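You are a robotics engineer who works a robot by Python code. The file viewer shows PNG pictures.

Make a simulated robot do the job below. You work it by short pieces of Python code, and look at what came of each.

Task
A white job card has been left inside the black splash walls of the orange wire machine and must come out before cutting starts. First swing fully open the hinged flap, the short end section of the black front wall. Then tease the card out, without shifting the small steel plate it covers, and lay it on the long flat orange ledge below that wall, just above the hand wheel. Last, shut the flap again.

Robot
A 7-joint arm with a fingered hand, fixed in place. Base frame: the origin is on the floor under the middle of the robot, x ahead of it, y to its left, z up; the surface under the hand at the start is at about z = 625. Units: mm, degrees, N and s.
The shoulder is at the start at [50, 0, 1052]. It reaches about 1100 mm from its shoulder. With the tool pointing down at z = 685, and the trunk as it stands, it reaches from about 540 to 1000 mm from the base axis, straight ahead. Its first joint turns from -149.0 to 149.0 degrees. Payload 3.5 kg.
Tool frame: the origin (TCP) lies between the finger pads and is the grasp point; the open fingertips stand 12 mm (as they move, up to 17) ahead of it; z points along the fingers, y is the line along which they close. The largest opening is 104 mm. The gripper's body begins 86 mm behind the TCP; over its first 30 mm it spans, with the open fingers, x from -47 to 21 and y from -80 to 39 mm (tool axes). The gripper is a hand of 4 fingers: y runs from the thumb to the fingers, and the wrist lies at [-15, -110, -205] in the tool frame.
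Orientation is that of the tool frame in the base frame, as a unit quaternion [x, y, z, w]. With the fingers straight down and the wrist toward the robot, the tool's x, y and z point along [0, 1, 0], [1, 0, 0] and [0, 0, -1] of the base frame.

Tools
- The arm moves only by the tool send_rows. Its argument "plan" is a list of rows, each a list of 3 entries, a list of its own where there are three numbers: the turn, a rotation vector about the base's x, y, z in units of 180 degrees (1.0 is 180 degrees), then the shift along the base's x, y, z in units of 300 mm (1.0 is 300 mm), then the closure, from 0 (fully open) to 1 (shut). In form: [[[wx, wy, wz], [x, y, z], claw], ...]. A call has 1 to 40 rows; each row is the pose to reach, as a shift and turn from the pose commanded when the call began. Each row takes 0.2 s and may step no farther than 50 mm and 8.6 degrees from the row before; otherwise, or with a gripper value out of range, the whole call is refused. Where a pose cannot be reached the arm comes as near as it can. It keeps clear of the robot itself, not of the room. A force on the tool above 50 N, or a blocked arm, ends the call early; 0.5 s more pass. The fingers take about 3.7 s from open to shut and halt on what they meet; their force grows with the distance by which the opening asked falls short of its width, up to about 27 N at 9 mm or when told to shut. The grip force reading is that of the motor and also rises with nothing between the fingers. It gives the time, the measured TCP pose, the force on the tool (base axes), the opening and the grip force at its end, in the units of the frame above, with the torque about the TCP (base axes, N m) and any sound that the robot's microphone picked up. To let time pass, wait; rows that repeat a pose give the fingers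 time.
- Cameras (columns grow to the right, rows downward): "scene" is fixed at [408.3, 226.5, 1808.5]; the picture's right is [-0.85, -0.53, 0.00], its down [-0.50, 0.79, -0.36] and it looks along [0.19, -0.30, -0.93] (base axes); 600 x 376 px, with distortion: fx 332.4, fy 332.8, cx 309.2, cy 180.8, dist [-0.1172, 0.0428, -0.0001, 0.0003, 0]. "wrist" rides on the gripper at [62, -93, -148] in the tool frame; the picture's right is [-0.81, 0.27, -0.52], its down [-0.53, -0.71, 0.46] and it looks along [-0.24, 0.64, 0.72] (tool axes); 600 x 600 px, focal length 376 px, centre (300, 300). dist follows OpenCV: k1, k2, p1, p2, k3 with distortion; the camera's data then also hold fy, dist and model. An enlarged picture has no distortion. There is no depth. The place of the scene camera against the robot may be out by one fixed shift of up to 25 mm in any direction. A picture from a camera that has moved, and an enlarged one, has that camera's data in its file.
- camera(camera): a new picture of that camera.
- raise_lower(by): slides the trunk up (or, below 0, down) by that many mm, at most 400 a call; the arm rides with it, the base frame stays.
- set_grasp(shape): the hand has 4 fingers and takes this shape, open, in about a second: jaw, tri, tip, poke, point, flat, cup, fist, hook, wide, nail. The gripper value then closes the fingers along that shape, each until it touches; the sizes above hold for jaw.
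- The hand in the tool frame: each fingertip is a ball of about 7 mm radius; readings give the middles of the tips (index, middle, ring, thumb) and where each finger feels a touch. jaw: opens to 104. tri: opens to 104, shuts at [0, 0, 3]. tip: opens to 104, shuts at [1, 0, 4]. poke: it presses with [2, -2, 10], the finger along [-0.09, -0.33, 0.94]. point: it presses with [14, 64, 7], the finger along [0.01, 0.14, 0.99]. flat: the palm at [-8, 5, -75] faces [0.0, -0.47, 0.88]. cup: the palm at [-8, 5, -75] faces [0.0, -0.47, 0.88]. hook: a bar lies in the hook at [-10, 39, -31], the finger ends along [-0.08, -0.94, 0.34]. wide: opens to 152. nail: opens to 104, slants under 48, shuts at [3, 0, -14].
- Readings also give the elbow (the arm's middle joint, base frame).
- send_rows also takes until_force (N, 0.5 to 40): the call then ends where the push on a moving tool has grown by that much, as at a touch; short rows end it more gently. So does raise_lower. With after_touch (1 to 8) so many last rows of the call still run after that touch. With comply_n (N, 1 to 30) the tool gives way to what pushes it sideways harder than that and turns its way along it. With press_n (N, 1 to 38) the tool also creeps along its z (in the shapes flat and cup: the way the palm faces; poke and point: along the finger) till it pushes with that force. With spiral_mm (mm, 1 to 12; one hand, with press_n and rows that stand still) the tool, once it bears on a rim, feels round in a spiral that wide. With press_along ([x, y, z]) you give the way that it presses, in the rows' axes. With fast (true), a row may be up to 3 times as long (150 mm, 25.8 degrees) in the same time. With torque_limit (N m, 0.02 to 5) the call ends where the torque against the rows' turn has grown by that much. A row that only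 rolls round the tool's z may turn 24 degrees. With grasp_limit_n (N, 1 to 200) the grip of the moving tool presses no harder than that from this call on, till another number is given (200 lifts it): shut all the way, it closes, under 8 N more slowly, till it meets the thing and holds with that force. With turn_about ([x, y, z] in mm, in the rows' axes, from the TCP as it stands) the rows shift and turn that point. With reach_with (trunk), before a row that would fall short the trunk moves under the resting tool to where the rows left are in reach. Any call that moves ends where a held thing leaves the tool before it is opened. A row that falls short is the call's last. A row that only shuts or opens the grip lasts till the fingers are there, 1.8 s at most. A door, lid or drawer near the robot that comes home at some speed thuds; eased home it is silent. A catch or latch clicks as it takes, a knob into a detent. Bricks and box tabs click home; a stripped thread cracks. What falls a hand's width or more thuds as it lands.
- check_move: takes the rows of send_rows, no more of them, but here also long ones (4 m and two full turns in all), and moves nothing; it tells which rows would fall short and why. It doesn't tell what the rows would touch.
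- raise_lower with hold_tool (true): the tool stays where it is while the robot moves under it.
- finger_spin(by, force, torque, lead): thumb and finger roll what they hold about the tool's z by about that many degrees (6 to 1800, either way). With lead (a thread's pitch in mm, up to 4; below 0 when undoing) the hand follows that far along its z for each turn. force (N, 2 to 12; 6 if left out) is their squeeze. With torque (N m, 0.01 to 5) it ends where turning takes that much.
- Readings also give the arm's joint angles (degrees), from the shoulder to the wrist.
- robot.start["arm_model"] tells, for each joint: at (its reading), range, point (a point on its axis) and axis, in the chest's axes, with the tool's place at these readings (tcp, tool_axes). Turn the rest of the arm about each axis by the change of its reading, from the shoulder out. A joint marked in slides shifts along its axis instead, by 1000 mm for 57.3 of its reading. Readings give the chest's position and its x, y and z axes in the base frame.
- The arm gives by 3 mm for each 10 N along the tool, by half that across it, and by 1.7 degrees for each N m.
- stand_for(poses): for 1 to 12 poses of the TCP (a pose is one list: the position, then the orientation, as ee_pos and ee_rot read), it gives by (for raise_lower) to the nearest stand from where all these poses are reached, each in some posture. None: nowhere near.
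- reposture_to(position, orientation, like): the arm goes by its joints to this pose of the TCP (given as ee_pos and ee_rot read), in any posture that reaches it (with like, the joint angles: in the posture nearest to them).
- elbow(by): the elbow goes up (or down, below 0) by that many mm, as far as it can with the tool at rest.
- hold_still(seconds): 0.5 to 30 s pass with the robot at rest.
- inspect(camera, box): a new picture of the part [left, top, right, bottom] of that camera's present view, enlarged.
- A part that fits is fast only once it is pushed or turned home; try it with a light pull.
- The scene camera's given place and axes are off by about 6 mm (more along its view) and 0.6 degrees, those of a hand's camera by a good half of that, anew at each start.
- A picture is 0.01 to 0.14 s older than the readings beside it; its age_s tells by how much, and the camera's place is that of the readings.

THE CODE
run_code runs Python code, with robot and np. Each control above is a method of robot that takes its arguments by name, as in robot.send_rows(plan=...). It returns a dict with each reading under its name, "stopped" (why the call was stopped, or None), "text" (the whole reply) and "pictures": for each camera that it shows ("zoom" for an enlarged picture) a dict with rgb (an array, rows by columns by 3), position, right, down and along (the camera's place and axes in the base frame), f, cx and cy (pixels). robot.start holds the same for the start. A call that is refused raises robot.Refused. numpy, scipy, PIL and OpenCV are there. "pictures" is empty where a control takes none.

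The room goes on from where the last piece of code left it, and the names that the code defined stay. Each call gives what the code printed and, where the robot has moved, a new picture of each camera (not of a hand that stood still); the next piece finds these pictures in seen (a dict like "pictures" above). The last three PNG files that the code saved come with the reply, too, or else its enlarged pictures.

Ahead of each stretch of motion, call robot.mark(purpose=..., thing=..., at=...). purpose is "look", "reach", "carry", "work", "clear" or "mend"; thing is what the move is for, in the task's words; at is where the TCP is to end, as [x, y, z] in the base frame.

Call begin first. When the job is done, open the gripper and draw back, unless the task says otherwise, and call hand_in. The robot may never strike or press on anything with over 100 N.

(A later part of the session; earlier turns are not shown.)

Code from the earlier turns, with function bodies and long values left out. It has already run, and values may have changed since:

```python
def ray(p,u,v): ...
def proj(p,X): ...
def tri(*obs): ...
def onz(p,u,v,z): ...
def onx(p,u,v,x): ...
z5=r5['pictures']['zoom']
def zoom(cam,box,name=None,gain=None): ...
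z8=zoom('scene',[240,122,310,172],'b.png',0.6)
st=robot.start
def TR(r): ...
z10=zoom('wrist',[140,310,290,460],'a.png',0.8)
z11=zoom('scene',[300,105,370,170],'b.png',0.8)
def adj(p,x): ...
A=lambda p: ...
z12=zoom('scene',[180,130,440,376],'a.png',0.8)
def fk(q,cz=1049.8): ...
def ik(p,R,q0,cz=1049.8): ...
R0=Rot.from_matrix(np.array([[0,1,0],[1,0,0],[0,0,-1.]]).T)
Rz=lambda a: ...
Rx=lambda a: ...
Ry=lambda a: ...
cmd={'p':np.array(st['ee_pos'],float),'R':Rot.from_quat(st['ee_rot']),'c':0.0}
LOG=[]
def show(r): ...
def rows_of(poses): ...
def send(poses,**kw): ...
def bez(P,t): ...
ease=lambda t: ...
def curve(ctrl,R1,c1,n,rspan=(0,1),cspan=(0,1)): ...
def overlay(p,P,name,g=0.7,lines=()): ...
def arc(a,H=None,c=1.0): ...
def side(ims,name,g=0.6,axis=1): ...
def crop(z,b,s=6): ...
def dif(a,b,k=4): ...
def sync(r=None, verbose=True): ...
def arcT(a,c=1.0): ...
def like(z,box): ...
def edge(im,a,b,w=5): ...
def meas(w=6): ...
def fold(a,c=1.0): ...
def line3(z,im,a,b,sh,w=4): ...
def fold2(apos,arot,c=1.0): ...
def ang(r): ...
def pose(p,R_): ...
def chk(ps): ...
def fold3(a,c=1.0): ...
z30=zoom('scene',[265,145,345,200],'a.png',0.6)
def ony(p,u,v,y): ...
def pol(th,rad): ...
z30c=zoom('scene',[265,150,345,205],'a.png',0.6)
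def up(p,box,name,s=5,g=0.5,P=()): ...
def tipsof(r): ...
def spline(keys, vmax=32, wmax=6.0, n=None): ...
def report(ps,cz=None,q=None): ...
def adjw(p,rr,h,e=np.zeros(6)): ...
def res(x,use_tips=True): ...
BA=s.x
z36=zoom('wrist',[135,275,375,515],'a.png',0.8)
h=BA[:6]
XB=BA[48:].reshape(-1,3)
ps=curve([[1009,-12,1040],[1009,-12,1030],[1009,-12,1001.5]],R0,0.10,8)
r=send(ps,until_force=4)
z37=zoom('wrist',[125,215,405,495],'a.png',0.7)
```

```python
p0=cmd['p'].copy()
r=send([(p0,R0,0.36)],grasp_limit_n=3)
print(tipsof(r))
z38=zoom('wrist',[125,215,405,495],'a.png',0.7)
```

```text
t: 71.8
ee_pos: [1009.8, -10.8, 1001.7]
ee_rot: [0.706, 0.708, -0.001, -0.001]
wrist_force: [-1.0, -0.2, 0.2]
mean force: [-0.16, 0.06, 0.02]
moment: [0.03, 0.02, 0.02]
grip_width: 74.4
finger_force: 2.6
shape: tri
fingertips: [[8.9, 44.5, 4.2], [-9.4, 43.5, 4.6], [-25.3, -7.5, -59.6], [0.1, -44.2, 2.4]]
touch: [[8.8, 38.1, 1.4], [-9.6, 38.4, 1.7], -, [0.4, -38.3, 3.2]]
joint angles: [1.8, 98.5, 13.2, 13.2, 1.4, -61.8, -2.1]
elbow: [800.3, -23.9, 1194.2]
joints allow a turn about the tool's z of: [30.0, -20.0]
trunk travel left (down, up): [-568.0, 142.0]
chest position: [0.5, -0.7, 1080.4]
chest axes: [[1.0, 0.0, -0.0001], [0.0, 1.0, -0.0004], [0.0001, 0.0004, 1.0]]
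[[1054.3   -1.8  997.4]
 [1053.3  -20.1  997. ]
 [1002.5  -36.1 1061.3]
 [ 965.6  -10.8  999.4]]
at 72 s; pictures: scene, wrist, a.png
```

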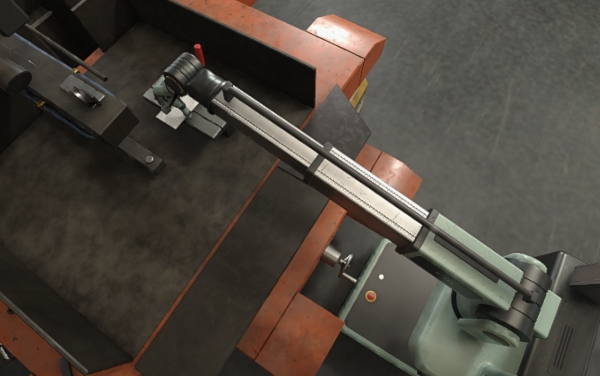

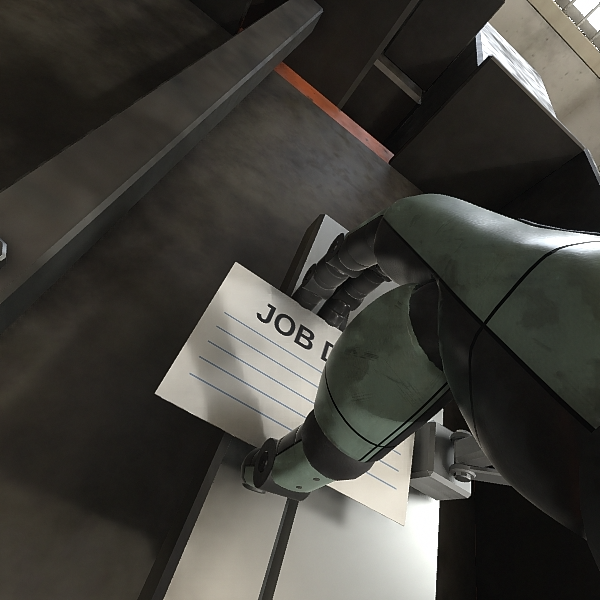

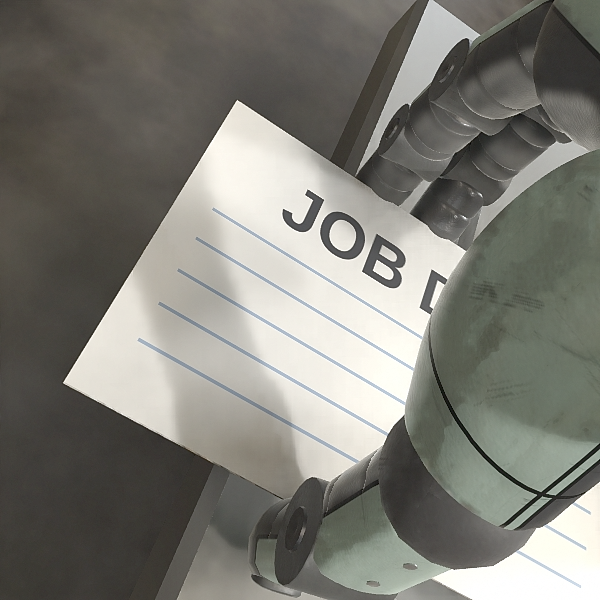

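```python
robot.mark(purpose='carry',thing='white job card',at=[545,25,640])
ps=curve([p0+[0,1,22],p0+[0,3,34],p0+[-25,3,34],p0+[-75,3,34]],R0,0.36,10)
t=chk(ps);print(t)
if t.startswith('every'):
    r=send(ps)
    z39=zoom('wrist',[125,150,405,430],'a.png',0.7)
```

```text
every row is in reach
t: 74.3
ee_pos: [933.2, -7.8, 1035.0]
ee_rot: [0.706, 0.708, -0.001, -0.001]
wrist_force: [-0.2, 0.0, 1.2]
moment: [-0.01, -0.02, -0.02]
grip_width: 74.4
finger_force: 3.0
shape: tri
fingertips: [[8.9, 44.5, 4.2], [-9.4, 43.5, 4.6], [-25.3, -7.5, -59.6], [0.1, -44.2, 2.4]]
touch: [[8.5, 38.0, 1.6], [-9.2, 38.0, 1.8], -, [-0.2, -37.8, 3.0]]
joint angles: [1.7, 101.8, 11.2, 11.2, 1.3, -65.0, -1.9]
elbow: [725.2, -19.7, 1224.3]
joints allow a turn about the tool's z of: [80.0, -60.0]
trunk travel left (down, up): [-568.0, 142.0]
chest position: [0.4, -0.7, 1080.4]
chest axes: [[1.0, 0.0, 0.0], [0.0, 1.0, -0.0004], [0.0, 0.0004, 1.0]]
at 74 s; pictures: scene, wrist, a.png
```

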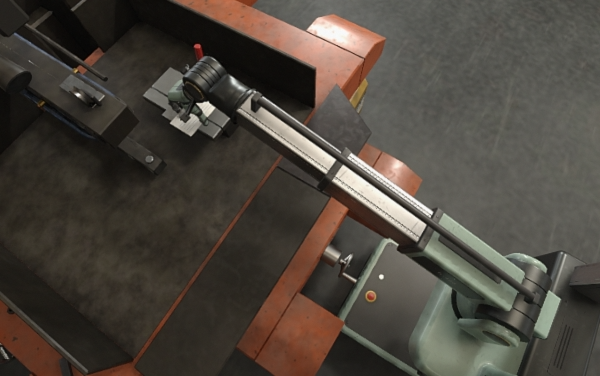

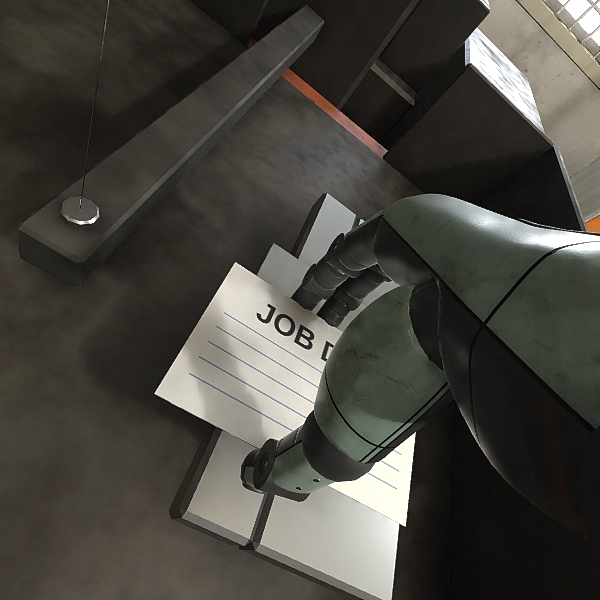

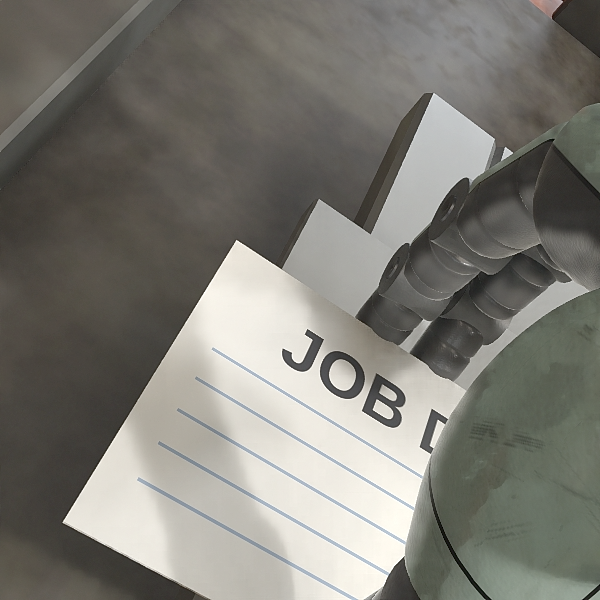

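```python
A2=lambda p:adj(p,BA[6:12])
print('bolts',[tri((A2(z11),*a),(adjw(z10,st,h),*b))[0] for a,b in [((377,210),(326,528)),((335,282),(203,474)),((277,336),(108,388))]])
print('ledge',[onz(A2(z12),*p,628) for p in [(138,291),(217,347),(283,240),(358,113),(405,33)]],'wheel',onz(A2(z12),331,186,540))
print('flap edge',ony(A2(z30c),477,315,-52))
print('plate corner',onz(adjw(z39,r,h),318,199,1000))
C=0.36
ps=spline([([800,-45,1025],R0,C),([600,-185,990],R0,C),([475,-280,945],R0,C),([434,-302,880],R0,C),([434,-300,805],R0,C),([460,-262,742],R0,C),([515,-140,700],R0,C),([546,-10,675],R0,C),([550,45,662],R0,C)],vmax=30)
report(ps);print(len(ps))
print(chk(ps[:40]), chk(ps[2::2]+[([550,45,632],R0,C)]))
```

```text
bolts [array([ 605. , -371.7,  636.9]), array([ 602.4, -310.5,  633.9]), array([ 615.3, -254.7,  636. ])]
ledge [array([676. , 470.9, 628. ]), array([464.8, 466.7, 628. ]), array([463.2, 210.5, 628. ]), array([ 468.2, -143.4,  628. ]), array([ 472.4, -403.4,  628. ])] wheel [434.6  33.9 540. ]
flap edge [514.1 -52.  909.3]
plate corner [1034.7   25.1 1000. ]
[ 927.1  -10.  1035.1] 0.36 [  1.9 101.8  11.   11.    1.3 -64.8  -2. ]  7 0.0
[ 910.5  -12.9 1034.2] 0.36 [  2.1 101.9  10.5  10.5   1.4 -64.9  -2.3]  17 0.0
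[ 884.5  -18.5 1032.5] 0.36 [  2.7 102.2   9.8   9.8   1.8 -65.2  -2.9]  27 0.0
[ 856.2  -26.  1030.3] 0.36 [  3.4 102.5   9.    9.    2.2 -65.6  -3.6]  29 0.0
[ 828.8  -34.6 1027.9] 0.36 [  4.3 102.8   8.2   8.2   2.8 -65.9  -4.5]  29 0.0
[ 802.4  -44.1 1025.3] 0.36 [  5.3 103.1   7.5   7.5   3.5 -66.2  -5.6]  28 0.0
[ 777.   -55.2 1022.4] 0.36 [  6.5 103.3   6.8   6.8   4.3 -66.5  -6.9]  28 0.0
[ 752.3  -68.9 1019.2] 0.36 [  8.1 103.5   6.2   6.2   5.3 -66.8  -8.5]  28 0.0
[ 728.3  -84.6 1015.6] 0.36 [ 10.  103.7   5.6   5.6   6.5 -67.2 -10.5]  29 0.0
[ 704.8 -101.8 1011.8] 0.36 [ 12.1 103.8   5.    5.    7.9 -67.5 -12.7]  29 0.0
[ 681.6 -119.9 1007.7] 0.36 [ 14.5 103.8   4.4   4.4   9.4 -67.9 -15.2]  30 0.0
[ 658.8 -138.5 1003.2] 0.36 [ 17.1 103.7   3.9   3.9  11.  -68.3 -17.9]  30 0.0
[ 636.1 -157.1  998.4] 0.36 [ 19.9 103.6   3.5   3.5  12.7 -68.8 -20.8]  30 0.0
[ 613.3 -175.   993.2] 0.36 [ 22.8 103.5   3.    3.   14.4 -69.2 -23.7]  29 0.0
[ 590.5 -192.1  987.7] 0.36 [ 25.7 103.2   2.6   2.6  16.2 -69.8 -26.7]  29 0.0
[ 566.8 -210.4  981.9] 0.36 [ 29.  102.9   2.2   2.2  18.1 -70.4 -30.1]  30 0.0
[ 543.1 -229.4  975.4] 0.36 [ 32.5 102.4   1.9   1.9  20.  -71.1 -33.7]  31 0.0
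[ 519.9 -247.8  967.8] 0.36 [ 36.1 101.7   1.6   1.6  22.  -71.7 -37.5]  31 0.0
[ 498.2 -264.3  958.7] 0.36 [ 39.6 100.7   1.3   1.3  23.8 -72.1 -41.1]  29 0.0
[ 478.8 -277.7  947.6] 0.36 [ 42.6  99.4   1.1   1.1  25.3 -72.1 -44.5]  26 0.0
[ 459.8 -288.6  931.2] 0.36 [ 45.4  97.4   0.9   0.9  26.9 -71.5 -48. ]  27 0.0
[ 441.7 -298.1  906.2] 0.36 [ 48.   94.2   0.6   0.6  28.5 -69.9 -52.1]  32 0.0
[ 434.  -302.   879.1] 0.36 [ 49.2  90.5   0.6   0.6  29.6 -67.2 -55.1]  28 0.0
[ 434.  -301.7  850.3] 0.36 [ 49.1  86.5   0.6   0.6  30.5 -63.8 -57.3]  29 0.0
[ 434.  -300.7  820.1] 0.36 [ 49.   82.5   0.6   0.6  31.6 -60.2 -59.6]  30 0.0
[ 435.3 -297.8  793. ] 0.36 [ 48.6  78.8   0.7   0.7  32.6 -56.9 -61.4]  27 0.0
[ 444.8 -284.6  766.5] 0.36 [ 46.4  75.2   0.8   0.8  33.2 -52.8 -61.6]  31 0.0
[ 457.4 -266.3  745.5] 0.36 [ 43.4  72.4   0.9   0.9  33.4 -48.8 -60.5]  31 0.0
[ 468.5 -246.9  732.7] 0.36 [ 40.3  70.6   0.8   0.8  33.  -45.7 -58.5]  26 0.0
[ 480.6 -223.3  722.6] 0.36 [ 36.6  69.1   0.8   0.8  32.1 -42.5 -55.5]  28 0.0
[ 493.  -196.8  714.2] 0.36 [ 32.5  67.8   0.8   0.8  30.6 -39.4 -51.4]  30 0.0
[ 504.6 -169.1  707.1] 0.36 [ 28.1  66.7   0.7   0.7  28.5 -36.5 -46.6]  31 0.0
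[ 514.4 -141.8  700.4] 0.36 [ 23.9  65.7   0.7   0.7  25.9 -33.9 -41.4]  30 0.0
[ 522.8 -114.9  694.4] 0.36 [ 19.7  64.8   0.7   0.7  22.9 -31.5 -35.7]  29 0.0
[530.7 -87.3 689.1] 0.36 [ 15.4  64.2   0.8   0.8  19.  -29.5 -29.1]  29 0.0
[537.7 -59.2 684.3] 0.36 [ 11.1  63.6   0.9   0.9  14.4 -27.8 -21.7]  29 0.0
[543.2 -31.  679.2] 0.36 [  6.9  63.1   1.    1.    9.3 -26.5 -13.8]  29 0.0
[546.7  -3.  673.5] 0.36 [  2.7  62.5   1.1   1.1   3.8 -25.5  -5.5]  29 0.0
[548.9  22.4 667.6] 0.36 [ -1.1  61.9   1.2   1.2  -1.5 -24.9   2.2]  26 0.0
[549.8  38.4 663.6] 0.36 [ -3.4  61.5   1.3   1.3  -4.9 -24.6   7.2]  17 0.0
[550.  45. 662.] 0.36 [ -4.4  61.4   1.3   1.3  -6.3 -24.6   9.3]  7 0.0
41
every row is in reach every row is in reach
at 74 s; pictures: scene, wrist
```

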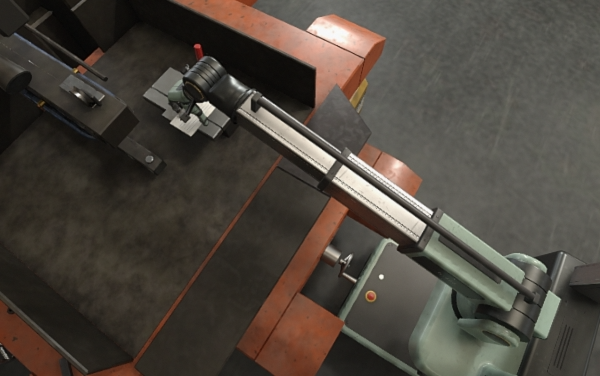

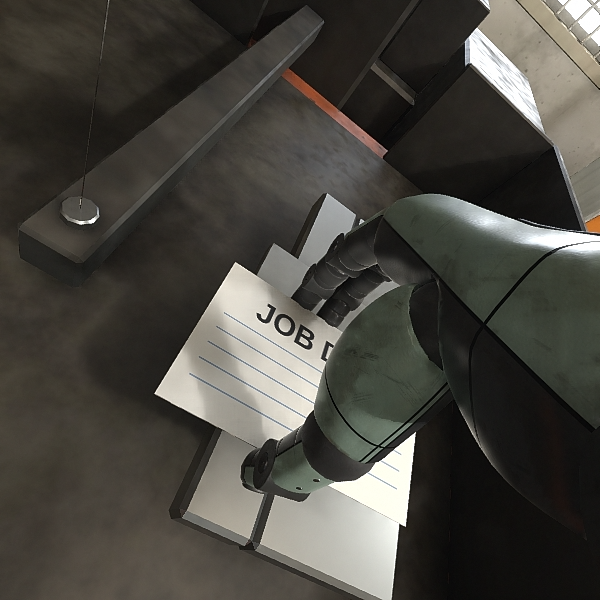

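```python
ps=spline([([800,-45,1025],R0,C),([600,-185,990],R0,C),([475,-280,948],R0,C),([434,-304,885],R0,C),([434,-302,805],R0,C),([460,-262,742],R0,C),([515,-140,700],R0,C),([544,-10,673],R0,C),([548,45,656],R0,C)],vmax=30,n=40)
t=chk(ps);print(t)
if t.startswith('every'):
    robot.mark(purpose='carry',thing='white job card',at=[548,45,639])
    r=send(ps)
    z1c=zoom('scene',[130,30,260,160],'a.png',0.8)
    z40=zoom('scene',[260,190,400,310],'b.png',0.7)
```

```text
every row is in reach
t: 82.7
ee_pos: [545.9, 46.3, 656.3]
ee_rot: [0.707, 0.707, -0.001, 0.0]
wrist_force: [-1.0, -0.4, 0.7]
moment: [-0.02, 0.03, 0.01]
grip_width: 72.1
finger_force: 2.9
shape: tri
fingertips: [[9.0, 43.0, 3.8], [-9.4, 43.5, 4.6], [-24.8, -5.5, -59.6], [0.1, -44.2, 2.4]]
touch: [[8.7, 37.9, 2.0], [-8.3, 38.6, 2.6], -, [0.0, -38.5, 3.1]]
joint angles: [-4.4, 60.6, 1.3, 1.3, -6.4, -24.1, 9.4]
elbow: [350.7, 23.7, 909.2]
joints allow a turn about the tool's z of: [0.0, 0.0]
trunk travel left (down, up): [-568.0, 142.0]
chest position: [0.0, 0.7, 1079.9]
chest axes: [[1.0, 0.0, 0.0006], [0.0, 1.0, -0.0005], [-0.0006, 0.0005, 1.0]]
at 83 s; pictures: scene, wrist, a.png, b.png
```

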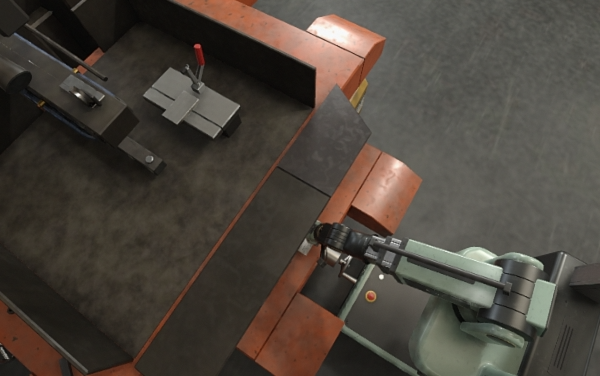

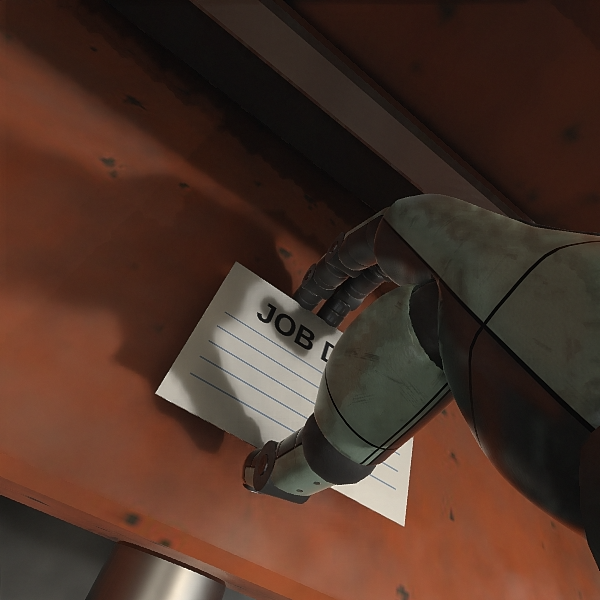

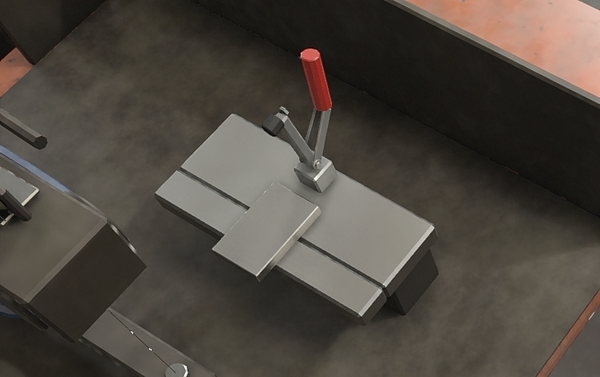

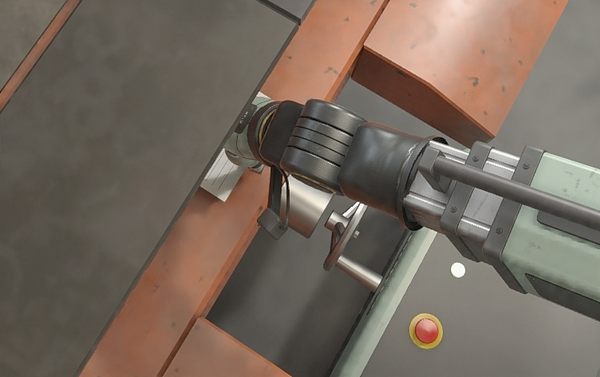

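```python
p0=cmd['p'].copy()
ps=[(np.array([548+ (656-z)*0.15,45,z]),R0,C) for z in (652,648,644.5,642,640,638.5,637,635.5,634,632.5)]
t=chk(ps);print(t)
if t.startswith('every'):
    r=send(ps,until_force=2.5)
    print(tipsof(r))
```

```text
every row is in reach
t: 85.2
ee_pos: [550.5, 45.8, 636.8]
ee_rot: [0.707, 0.707, 0.0, 0.0]
wrist_force: [-0.1, -0.9, 1.3]
moment: [-0.02, -0.06, 0.01]
grip_width: 72.0
finger_force: 3.4
shape: tri
fingertips: [[9.0, 43.0, 3.8], [-9.4, 43.5, 4.6], [-24.8, -5.5, -59.6], [0.1, -44.2, 2.4]]
touch: [[8.9, 38.2, 2.5], [-11.3, 41.1, 8.4], -, [-0.5, -37.4, 3.6]]
joint angles: [-4.4, 58.7, 1.7, 1.7, -6.9, -22.0, 9.9]
elbow: [355.6, 23.0, 896.4]
joints allow a turn about the tool's z of: [0.0, 0.0]
trunk travel left (down, up): [-566.0, 144.0]
chest position: [-0.1, 0.7, 1079.9]
chest axes: [[1.0, 0.0, 0.0006], [0.0, 1.0, -0.0004], [-0.0006, 0.0004, 1.0]]
stopped in row 10: the force on the tool changed by as much as was asked; the commanded pose now lies on the row's line, as far along as the tool got
[[593.5  54.8 633. ]
 [594.   36.4 632.2]
 [545.   21.  696.4]
 [506.3  45.9 634.4]]
at 85 s; pictures: scene, wrist
```

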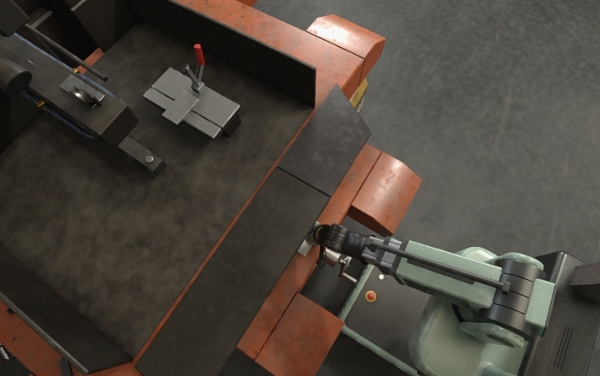

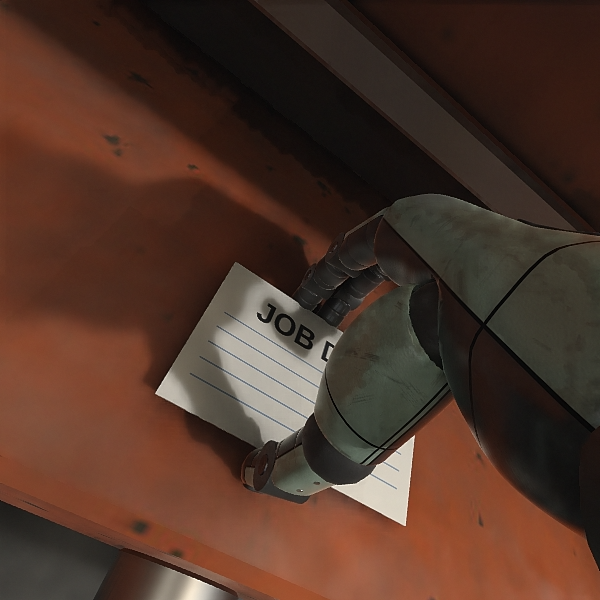

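```python
cmd['R']=R0;sync();p0=cmd['p'].copy()
robot.mark(purpose='clear',thing='white job card',at=[float(p0[0]),float(p0[1]),665])
r=send([(p0+[0,0,1],R0,C),(p0+[0,0,1],R0,0.1)])
print(tipsof(r))
```

```text
cmd [550.5  45.8 636.8] -> [550.8  45.3 636.1]
t: 86.7
ee_pos: [550.1, 45.2, 637.1]
ee_rot: [0.707, 0.708, 0.0, -0.002]
wrist_force: [0.5, 0.0, -0.2]
moment: [-0.02, -0.01, 0.0]
grip_width: 93.1
finger_force: 0.0
shape: tri
fingertips: [[9.5, 53.8, 3.9], [-8.6, 53.0, 3.9], [-24.5, -6.6, -55.1], [0.3, -55.4, 3.6]]
joint angles: [-4.4, 58.9, 1.7, 1.7, -6.6, -22.3, 9.7]
elbow: [355.2, 20.3, 892.2]
joints allow a turn about the tool's z of: [0.0, 0.0]
trunk travel left (down, up): [-566.0, 144.0]
chest position: [0.0, 0.7, 1079.9]
chest axes: [[1.0, 0.0, 0.0005], [0.0, 1.0, -0.0005], [-0.0005, 0.0005, 1.0]]
[[603.9  54.8 633.1]
 [603.1  36.7 633. ]
 [543.7  20.5 692.1]
 [494.7  45.4 633.7]]
at 87 s; pictures: scene, wrist
```

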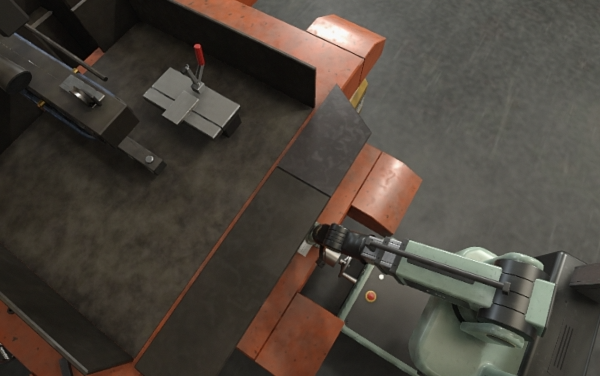

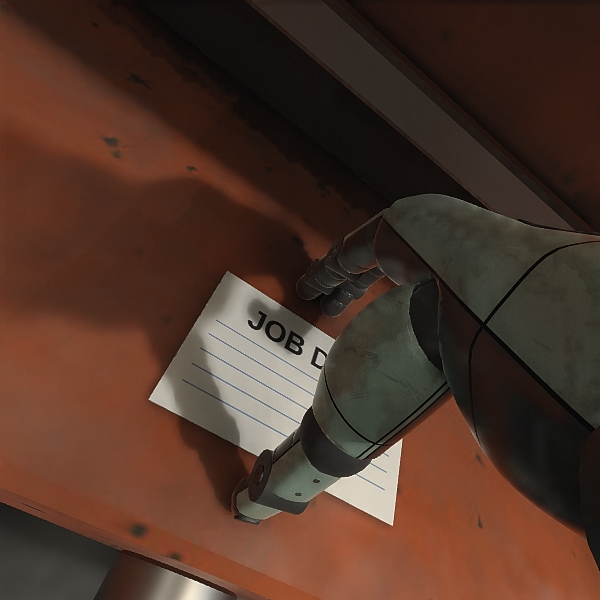

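```python
for yy in (-51,-53,-55):
    c0=ony(A2(z8),233.5,93,yy);c1=ony(A2(z30),470,320,yy);c2=ony(A2(z30c),477,315,yy);b1=ony(A2(z30),105,139,yy);b2=ony(A2(z30c),108,107,yy);f0=ony(A2(z8),314,338,yy);f1=ony(A2(z8),266,111,yy)
    d=c2-b2;th=np.arctan2(-d[0],d[2]);M=Ry(-np.degrees(th)).as_matrix()[np.ix_([0,2],[0,2])]
    print(yy,c0,f1,f0,c2,b2,np.degrees(th),'hinge',np.linalg.solve(np.eye(2)-M,c2[[0,2]]-M@c0[[0,2]]))
print(tri((A2(z8),266,111),(adjw(z5,st,h),302,139)),tri((A2(z8),314,338),(adjw(z5,st,h),197,561)))
for x in LOG:
    if 31<x['t']<57:
        T=tipsof(x);print(x['t'],(T[0]+T[1])/2,T[3],x['wrist_force'])
```

```text
-51 [ 712.   -51.  1078.1] [ 699.   -51.  1078.6] [700.9 -51.  888. ] [513.7 -51.  912.5] [698.4 -51.  899.8] 86.08278565551782 hinge [701.5 889.1]
-53 [ 714.2  -53.  1072.9] [ 701.   -53.  1073.5] [703.  -53.  881.5] [514.4 -53.  906.1] [700.5 -53.  893.4] 86.08278565551782 hinge [703.6 882.6]
-55 [ 716.3  -55.  1067.8] [ 703.1  -55.  1068.3] [705.  -55.  874.9] [515.2 -55.  899.8] [702.6 -55.  886.9] 86.08278565551781 hinge [705.7 876.1]
(array([ 703. ,  -55. , 1066.7]), [0.8, 0.8]) (array([704.2, -53.9, 881.2]), [1.4, 1.4])
31.9 [ 721.3 -234.2 1049.8] [ 699.3 -234.5 1050.9] [-0.6, 0.9, -0.6]
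33.9 [ 719.3 -231.2 1051.2] [ 696.9 -231.7 1052.3] [6.0, -2.0, 0.3]
36.0 [ 713.3 -232.4 1051.8] [ 691.1 -233.7 1054.5] [17.6, -0.3, 1.6]
38.8 [ 690.9 -233.4 1050.1] [ 668.2 -233.1 1051. ] [8.3, 0.1, 3.6]
43.4 [ 599.5 -233.6 1014.8] [ 579.8 -234.7 1003.8] [-0.4, 0.6, 4.0]
46.8 [ 598.9 -234.1 1014.3] [ 579.3 -235.  1003.1] [-2.6, 1.8, 1.2]
52.3 [ 538.7 -232.9  924.6] [ 526.5 -234.4  904.8] [-5.6, 0.5, -0.9]
54.4 [ 534.7 -232.4  908.6] [ 522.9 -233.5  888.1] [1.9, 0.8, -0.2]
56.1 [ 533.8 -232.3  899. ] [ 521.8 -233.2  877.7] [-1.8, 1.9, -0.1]
56.8 [ 535.1 -232.5  898.9] [ 521.2 -233.5  876.1] [1.8, -0.8, 13.6]
at 87 s; pictures: none, as the robot has not moved
```

```python
Hh=np.array([704,-236,881.5])
def shut(th,c=1.0,rad=170):
    b=np.interp(th,[-5,0,45,90],[-2,0,42,76]);R_=Ry(-b)*Rx(15)*R0
    return (Hh+Ry(-th).apply([6.6,0,rad])-R_.apply([0,1.5,3.2]),R_,c)
q=np.array([50.2,68.5,0.7,0.7,115,-72,-112.])
for th in (90,80,70,60,50,40,20,0):
    p,R_,_=shut(th);q=ik(p,R_,q,975);print(th,p,q)
p0=cmd['p'].copy()
ps=spline([(p0+[0,-2,18],R0,0.1),([544,-15,675],R0,0.14),([515,-140,700],R0,0.3),([462,-262,742],R0,0.45),([445,-295,785],Ry(-6)*Rx(2)*R0,0.5)],vmax=34)
report(ps);t=chk(ps);print(t)
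if t.startswith('every'):
    robot.mark(purpose='reach',thing='hinged flap',at=list(map(float,shut(90)[0])))
    r=send(ps)
    r=robot.raise_lower(by=-105,hold_tool=True);show(r)
```

```text
90 [ 530.6 -236.8  887.4] [  48.9   69.9    0.9    0.9  122.8  -74.4 -116.8]
80 [ 534.3 -236.8  917.3] [  49.1   77.5    0.4    0.4  113.6  -67.2 -105.8]
70 [ 543.1 -236.8  946. ] [ 48.4  85.6   0.2   0.2 102.3 -61.7 -92.5]
60 [ 556.7 -236.8  972.9] [ 46.9  93.4   0.5   0.5  89.4 -58.8 -77.9]
50 [ 574.8 -236.8  996.9] [ 44.6 100.2   1.2   1.2  76.4 -58.7 -63.7]
40 [ 596.7 -236.8 1017.5] [ 41.7 105.8   2.2   2.2  63.4 -61.3 -50.3]
20 [ 649.6 -236.8 1046. ] [ 35.1 112.5   5.    5.   42.1 -72.4 -30.4]
0 [ 709.1 -236.8 1054.6] [ 29.  113.5   8.2   8.2  28.3 -85.2 -19.1]
[550.8  44.8 645.9] 0.1 [ -4.3  59.7   1.6   1.6  -6.7 -22.9   9.7]  9 0.0
[550.6  40.3 659.1] 0.1 [ -3.7  61.1   1.4   1.4  -5.4 -24.3   7.9]  14 0.0
[547.6  12.3 669.1] 0.12 [  0.4  62.    1.1   1.1   0.6 -25.   -0.9]  30 0.0
[542.7 -23.1 677. ] 0.15 [  5.7  62.8   0.9   0.9   7.8 -26.1 -11.6]  37 0.0
[536.9 -54.8 683.6] 0.18 [ 10.5  63.5   0.8   0.8  13.7 -27.6 -20.6]  33 0.0
[529.7 -86.6 689.2] 0.23 [ 15.4  64.2   0.8   0.8  18.9 -29.5 -29. ]  33 0.0
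[ 521.4 -118.   695. ] 0.27 [ 20.2  65.    0.7   0.7  23.2 -31.8 -36.4]  33 0.0
[ 512.3 -148.4  702.1] 0.31 [ 24.9  66.    0.7   0.7  26.5 -34.6 -42.7]  33 0.0
[ 500.7 -179.3  709.9] 0.35 [ 29.7  67.2   0.7   0.7  29.2 -37.6 -48.4]  34 0.0
[ 487.2 -209.7  718.5] 0.38 [ 34.5  68.5   0.8   0.8  31.3 -41.  -53.4]  34 0.0
[ 473.7 -238.1  729. ] 0.42 [ 38.9  70.1   0.8   0.8  32.6 -44.6 -57.3]  33 0.0
[ 461.7 -262.7  742.5] 0.45 [ 42.6  72.1   0.9   0.9  33.2 -48.1 -59.9]  30 0.0
[ 452.5 -281.   762.2] 0.48 [ 46.4  74.1   0.8   0.8  36.7 -51.3 -63.8]  28 2.4
[ 447.1 -291.1  778.2] 0.49 [ 49.1  75.4   0.8   0.8  40.3 -53.6 -66.9]  20 2.8
[ 445. -295.  785.] 0.5 [ 50.2  76.    0.7   0.7  41.7 -54.5 -68.1]  8 1.1
every row is in reach
t: 90.8
ee_pos: [444.7, -294.7, 785.7]
ee_rot: [0.704, 0.708, 0.05, 0.023]
wrist_force: [-0.1, -0.3, -0.4]
moment: [0.03, 0.02, 0.01]
grip_width: 52.5
finger_force: 0.1
shape: tri
fingertips: [[9.5, 32.7, 3.7], [-8.9, 33.1, 4.1], [-25.0, -7.5, -55.2], [0.3, -34.1, 2.8]]
joint angles: [50.3, 76.1, 0.7, 0.7, 41.5, -54.9, -67.9]
elbow: [254.0, -243.1, 1002.6]
joints allow a turn about the tool's z of: [10.0, -130.0]
trunk travel left (down, up): [-566.0, 144.0]
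chest position: [-1.4, -0.6, 1079.6]
chest axes: [[1.0, 0.0, 0.0007], [0.0, 1.0, 0.0], [-0.0007, 0.0, 1.0]]
t: 92.8
ee_pos: [445.3, -295.3, 787.8]
ee_rot: [0.704, 0.708, 0.049, 0.023]
wrist_force: [0.7, 0.1, -0.6]
moment: [-0.01, 0.02, -0.04]
grip_width: 52.5
finger_force: 0.1
shape: tri
fingertips: [[9.5, 32.7, 3.7], [-8.9, 33.1, 4.1], [-25.0, -7.5, -55.2], [0.3, -34.1, 2.8]]
joint angles: [50.1, 90.5, 0.4, 0.4, 36.2, -66.0, -57.4]
elbow: [250.0, -240.6, 978.2]
trunk travel left (down, up): [-461.0, 249.0]
chest position: [-0.9, 0.3, 975.6]
chest axes: [[1.0, 0.0, 0.0007], [0.0, 1.0, 0.0], [-0.0007, 0.0, 1.0]]
at 93 s; pictures: scene, wrist
```

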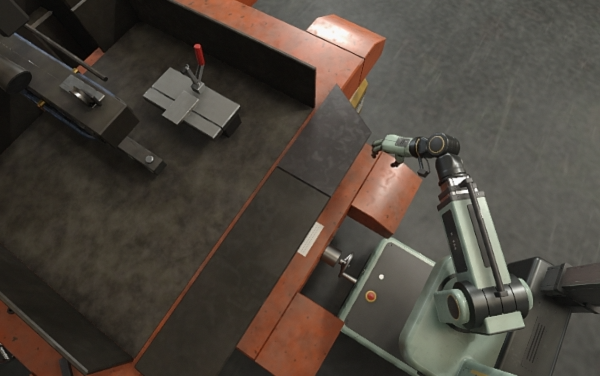

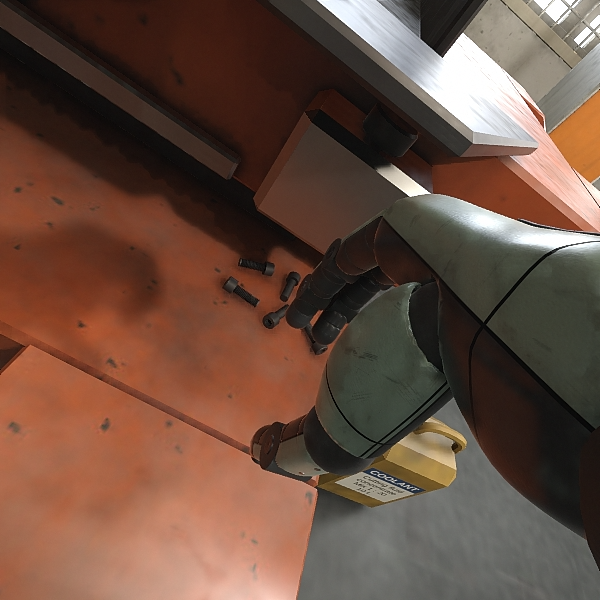

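```python
sync()
Hh=np.array([704,-239,881.5])
def shut(th,c=1.0,rad=170):
    b=np.interp(th,[-5,0,45,90],[-2,0,42,76]);R_=Ry(-b)*Rx(17)*R0
    return (Hh+Ry(-th).apply([6.6,0,rad])-R_.apply([0,1.5,3.2]),R_,c)
g=shut(90,0.55)
ps=spline([([462,-298,825],Ry(-28)*Rx(9)*R0,0.5),([480,-290,862],Ry(-55)*Rx(15)*R0,0.5),([497,-268,885],Ry(-73)*Rx(17)*R0,0.5),g],wmax=6.5,vmax=22)
report(ps)
for p,R_,c in ps[-9:]: print(p+R_.apply([0,33,4]),p+R_.apply([0,-33,3]),p+R_.apply([0,55,-35]))
arcps=[shut(t_) for t_ in [89,87,84.5]+list(np.arange(81.5,8,-3))]
t=chk(ps+arcps[::2]+[shut(0)]);print(t)
if t.startswith('every'):
    robot.mark(purpose='reach',thing='hinged flap',at=list(map(float,g[0])))
    r=send(ps+[shut(90)],grasp_limit_n=25)
    print(tipsof(r))
```

```text
cmd [ 445. -295.  785.] -> [ 444.9 -295.3  786. ]
[ 446.  -295.7  788.6] 0.5 [ 50.8  90.2   0.4   0.4  38.3 -65.6 -58.6]  3 1.4
[ 448.7 -296.6  794.9] 0.5 [ 52.1  89.8   0.3   0.3  42.5 -65.5 -60.9]  7 3.5
[ 452.8 -297.4  804.5] 0.5 [ 53.9  89.1   0.3   0.3  49.2 -65.4 -64.7]  11 5.5
[ 457.3 -297.9  814.7] 0.5 [ 55.7  88.    0.3   0.3  56.8 -65.6 -69.1]  11 6.1
[ 461.7 -298.   824.3] 0.5 [ 57.2  86.5   0.3   0.3  64.2 -66.  -73.7]  10 6.1
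[ 465.7 -297.6  833.1] 0.5 [ 58.5  84.8   0.3   0.3  71.7 -66.7 -78.4]  10 6.1
[ 469.4 -296.3  841.4] 0.5 [ 59.4  82.8   0.4   0.4  79.  -68.1 -83.3]  9 6.1
[ 473.2 -294.3  849.4] 0.5 [ 59.9  80.7   0.5   0.5  86.2 -69.8 -88. ]  9 6.1
[ 477.2 -291.8  857.2] 0.5 [ 60.   78.6   0.6   0.6  93.1 -71.7 -92.8]  9 6.1
[ 481.8 -288.5  865.4] 0.5 [ 59.6  76.5   0.7   0.7  99.9 -73.8 -97.7]  10 6.3
[ 486.6 -282.2  874.9] 0.5 [  58.6   74.     0.9    0.9  107.5  -76.6 -103.2]  12 7.3
[ 492.5 -273.5  882.7] 0.5 [  57.    72.     1.     1.   114.   -78.9 -107.8]  13 6.2
[ 501.5 -263.5  885.8] 0.5 [  54.9   70.9    1.1    1.1  117.5  -79.2 -110.7]  14 3.0
[ 515.3 -251.9  887. ] 0.52 [  52.3   70.3    1.1    1.1  120.1  -78.1 -113. ]  18 1.5
[ 526.  -243.5  887.3] 0.54 [  50.3   70.1    1.1    1.1  121.3  -76.8 -114.4]  14 0.5
[ 530.7 -239.9  887.4] 0.55 [  49.5   70.1    1.1    1.1  121.8  -76.2 -114.8]  6 0.1
[ 499.1 -293.4  870.1] [ 452.1 -293.6  823.8] [ 487.6 -302.4  912.4]
[ 500.9 -290.8  880.5] [ 458.9 -291.   829.6] [ 485.1 -300.5  921.3]
[ 502.8 -287.4  891.1] [ 466.5 -287.7  836. ] [ 482.9 -297.7  929.9]
[ 504.1 -281.   903.1] [ 475.1 -281.4  843.8] [ 479.6 -291.9  939. ]
[ 506.9 -272.3  912.7] [ 484.5 -272.7  850.6] [ 478.8 -283.6  945.7]
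[ 514.3 -262.4  916.4] [ 495.1 -262.6  853.3] [ 484.6 -273.8  947.9]
[ 527.3 -250.8  918. ] [ 509.8 -251.   854.3] [ 496.7 -262.3  948.6]
[ 537.7 -242.4  918.4] [ 520.8 -242.7  854.6] [ 506.9 -253.8  948.8]
[ 542.4 -238.8  918.5] [ 525.5 -239.1  854.7] [ 511.5 -250.2  948.8]
every row is in reach
t: 98.6
ee_pos: [531.4, -239.8, 889.0]
ee_rot: [0.487, 0.615, 0.515, 0.346]
wrist_force: [1.9, 0.2, 2.0]
moment: [0.03, -0.14, 0.01]
grip_width: 6.1
finger_force: 25.2
shape: tri
fingertips: [[7.2, 9.3, 3.2], [-6.3, 11.5, 3.9], [-25.5, -7.3, -62.3], [-0.1, -12.0, 2.9]]
touch: [[5.7, 7.5, 4.9], [-4.9, 8.3, 4.4], -, [0.5, -6.2, 2.1]]
joint angles: [49.4, 70.2, 1.1, 1.1, 121.7, -76.2, -114.4]
elbow: [259.7, -243.6, 860.9]
joints allow a turn about the tool's z of: [10.0, -80.0]
trunk travel left (down, up): [-461.0, 249.0]
chest position: [-0.9, 0.4, 975.9]
chest axes: [[1.0, 0.0, 0.0007], [0.0, 1.0, -0.0001], [-0.0007, 0.0001, 1.0]]
[[ 534.6 -232.   897.8]
 [ 539.6 -244.7  898.8]
 [ 479.2 -282.6  894.3]
 [ 531.2 -239.   876.7]]
at 99 s; pictures: scene, wrist
```

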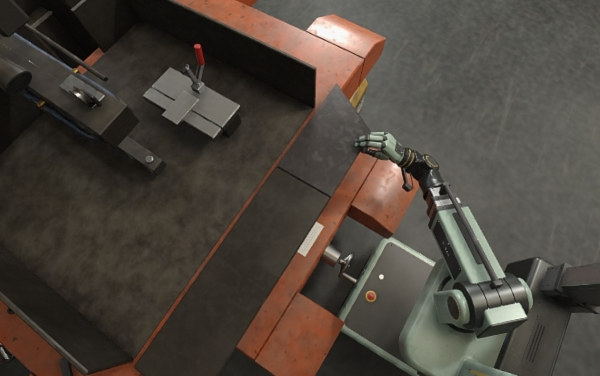

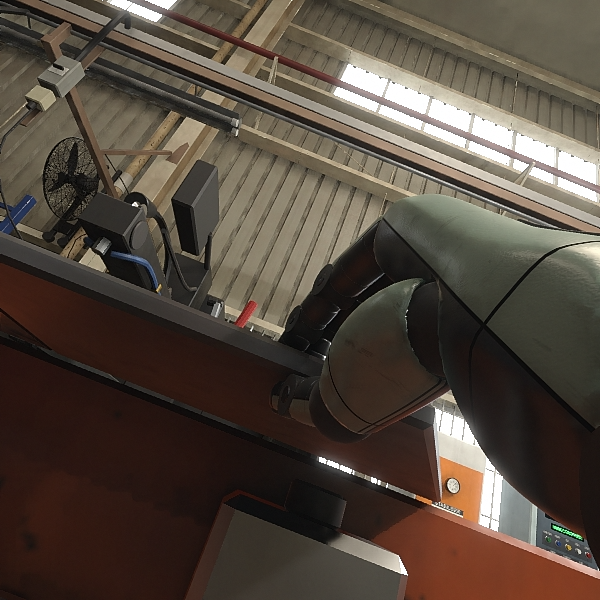

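```python
robot.mark(purpose='work',thing='hinged flap',at=list(map(float,shut(0)[0])))
def state(r):
    T=tipsof(r);m=(T[0]+T[1])/4+T[3]/2;d=m-Hh;th=np.arctan2(-d[0],d[2]);F=np.array(r['wrist_force'])
    return np.degrees(th)+2.2,np.hypot(d[0],d[2]),F@[np.cos(th),0,np.sin(th)],F@[-np.sin(th),0,np.cos(th)]
r=send([shut(t_) for t_ in np.linspace(89,64,17)],until_force=32)
s_=state(r);print(np.array(s_))
if not r['stopped'] and np.linalg.norm(r['wrist_force'])<25 and s_[1]<178:
    r=send([shut(t_) for t_ in list(np.linspace(62,17,17))+[15,13.5]])
    print(np.array(state(r)))
```

```text
t: 102.5
ee_pos: [551.7, -239.5, 961.7]
ee_rot: [0.566, 0.666, 0.424, 0.238]
wrist_force: [0.8, 3.1, -20.7]
moment: [0.01, -0.06, -0.01]
grip_width: 3.9
finger_force: 25.5
shape: tri
fingertips: [[7.3, 3.2, 1.9], [-7.2, 4.9, 0.6], [-24.3, -3.4, -66.3], [-1.0, -18.9, 4.2]]
touch: [[7.0, -1.9, 1.7], [-8.1, -1.3, 1.9], -, [0.0, -14.5, 3.6]]
joint angles: [48.3, 90.0, 0.6, 0.6, 95.2, -61.9, -83.1]
elbow: [264.7, -238.8, 979.4]
joints allow a turn about the tool's z of: [0.0, -120.0]
trunk travel left (down, up): [-461.0, 249.0]
chest position: [0.2, 0.7, 975.6]
chest axes: [[1.0, 0.0, -0.0005], [0.0, 1.0, 0.0002], [0.0005, -0.0002, 1.0]]
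[ 67.  170.3 -18.4  -9.5]
t: 106.7
ee_pos: [668.4, -240.0, 1050.9]
ee_rot: [0.685, 0.705, 0.181, -0.028]
wrist_force: [-6.8, 1.5, -21.6]
moment: [-0.01, -0.13, -0.02]
grip_width: 3.4
finger_force: 24.9
shape: tri
fingertips: [[7.3, 3.2, 1.9], [-7.2, 4.9, 0.6], [-24.3, -3.4, -66.3], [-1.0, -18.9, 4.2]]
touch: [[6.9, -1.3, 1.4], [-8.5, -1.2, 1.0], -, [-0.9, -14.3, 4.1]]
joint angles: [33.8, 112.9, 6.0, 6.0, 38.9, -77.2, -25.8]
elbow: [444.0, -261.8, 1173.1]
joints allow a turn about the tool's z of: [120.0, -40.0]
trunk travel left (down, up): [-461.0, 249.0]
chest position: [-0.0, 0.6, 975.6]
chest axes: [[1.0, 0.0, -0.0003], [0.0, 1.0, 0.0004], [0.0003, -0.0004, 1.0]]
[ 16.6 170.4 -11.9 -19.2]
at 107 s; pictures: scene, wrist
```

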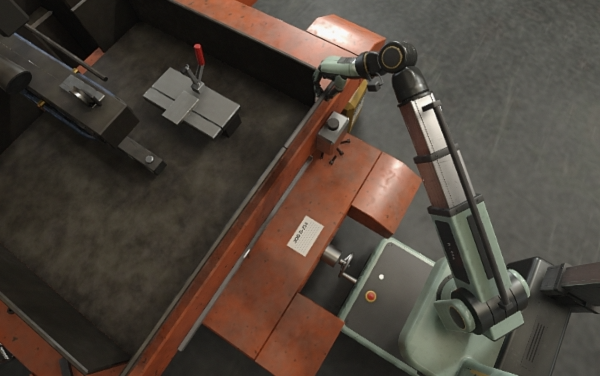

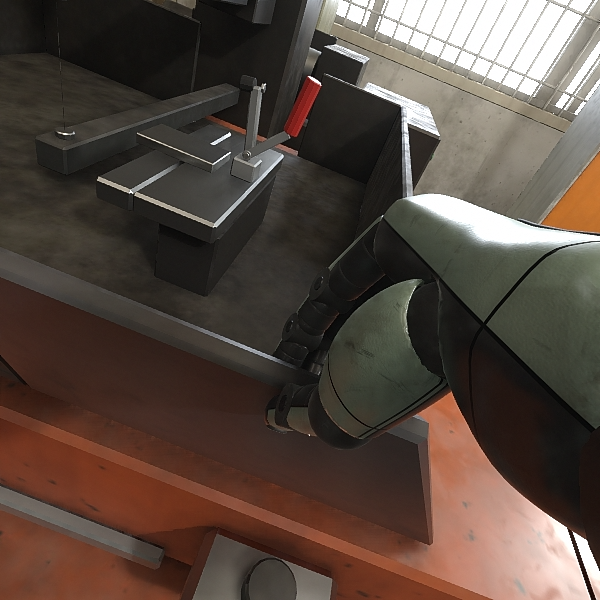

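```python
ths=[12.2,10.8,9.4,8,6.7,5.5,4.4,3.4,2.5,1.7,1,0.3,-0.3,-0.8,-1.2]
r=send([shut(t_,rad=np.interp(t_,[8,13.5],[165,170])) for t_ in ths])
print(np.array(state(r)))
meas(w=14)
```

```text
t: 110.3
ee_pos: [713.4, -241.3, 1053.2]
ee_rot: [0.702, 0.697, 0.104, -0.107]
wrist_force: [3.8, 0.4, -5.5]
moment: [0.01, -0.03, -0.11]
grip_width: 3.1
finger_force: 24.4
shape: tri
fingertips: [[10.8, 4.8, 3.4], [-6.4, 5.5, 2.8], [-24.3, -3.4, -66.3], [-0.3, -16.2, 3.4]]
touch: [[11.3, 1.6, 3.4], [-9.0, 1.7, 2.1], -, [0.1, -11.0, 3.2]]
joint angles: [29.6, 113.0, 8.3, 8.3, 29.9, -85.6, -18.3]
elbow: [524.9, -269.5, 1205.7]
joints allow a turn about the tool's z of: [100.0, -40.0]
trunk travel left (down, up): [-461.0, 249.0]
chest position: [0.3, 0.5, 975.7]
chest axes: [[1.0, 0.0, -0.0005], [0.0, 1.0, 0.0004], [0.0005, -0.0004, 1.0]]
heard: click
[  0.9 168.9   3.9  -5.4]
{'wall top': 8.78, 'flap top L': 8.59, 'flap bottom L': 0.06, 'flap left lower': 1.1, 'flap end top': 0.78} {'side top': 11.59, 'flap top R': 8.02, 'flap bottom R': 0.07}
at 110 s; pictures: scene, wrist, a.png
```

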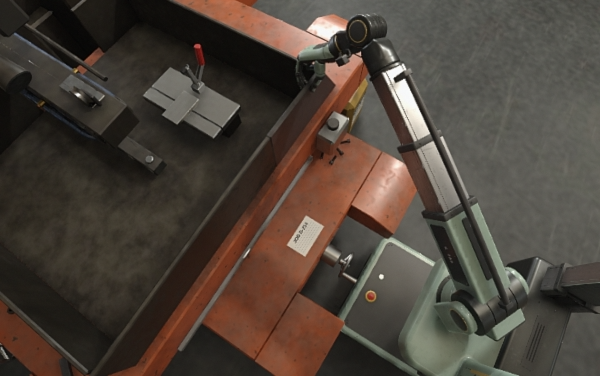

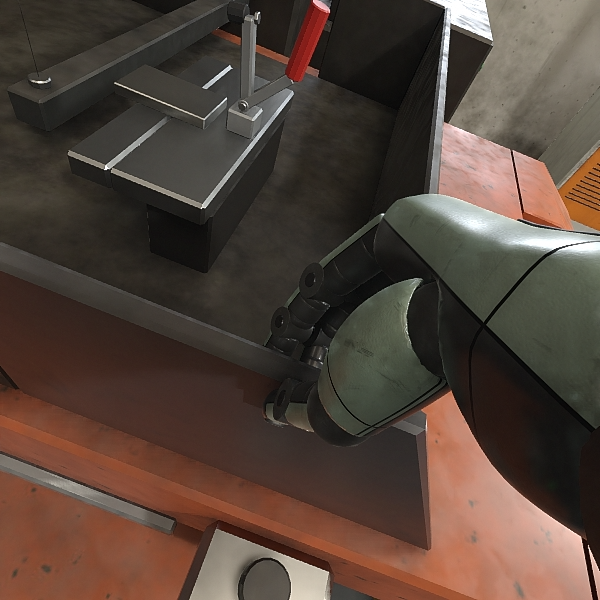

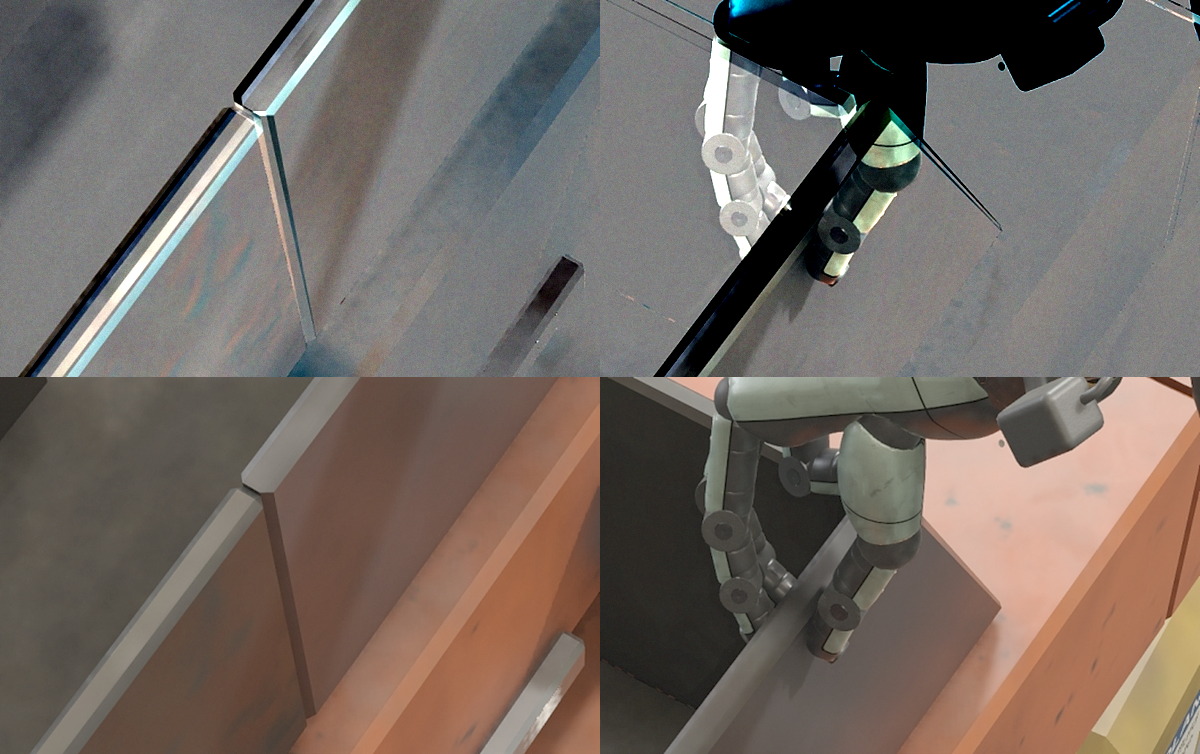

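```python
p0=cmd['p'].copy();Rc=cmd['R']
r=send([(p0+[d,0,-0.15*d],Rc,1.0) for d in (2,4.5,7,9,10.5)])
print(np.array(state(r)))
meas(w=6)
```

```text
t: 111.6
ee_pos: [717.7, -238.5, 1053.0]
ee_rot: [0.701, 0.698, 0.1, -0.108]
wrist_force: [-11.9, 3.6, -3.1]
moment: [0.02, 0.09, 0.0]
grip_width: 4.5
finger_force: 25.0
shape: tri
fingertips: [[6.7, 3.7, 2.7], [-10.7, 3.6, 0.3], [-24.3, -3.4, -66.3], [-1.3, -18.3, 3.7]]
touch: [[6.8, -0.7, 1.9], [-11.2, -0.3, 1.7], -, [-1.0, -13.1, 4.2]]
joint angles: [29.1, 112.8, 8.5, 8.5, 29.5, -85.8, -18.2]
elbow: [532.9, -269.1, 1208.3]
joints allow a turn about the tool's z of: [100.0, -40.0]
trunk travel left (down, up): [-461.0, 249.0]
chest position: [-1.7, 0.8, 975.4]
chest axes: [[1.0, -0.0001, 0.0012], [0.0001, 1.0, -0.0002], [-0.0012, 0.0002, 1.0]]
[  0.  168.7 -11.8  -3.5]
{'wall top': 0.02, 'flap top L': 0.03, 'flap bottom L': -0.01, 'flap left lower': 0.23, 'flap end top': 0.43} {'side top': 0.35, 'flap top R': 0.01, 'flap bottom R': 0.02}
at 112 s; pictures: scene, wrist, a.png
```

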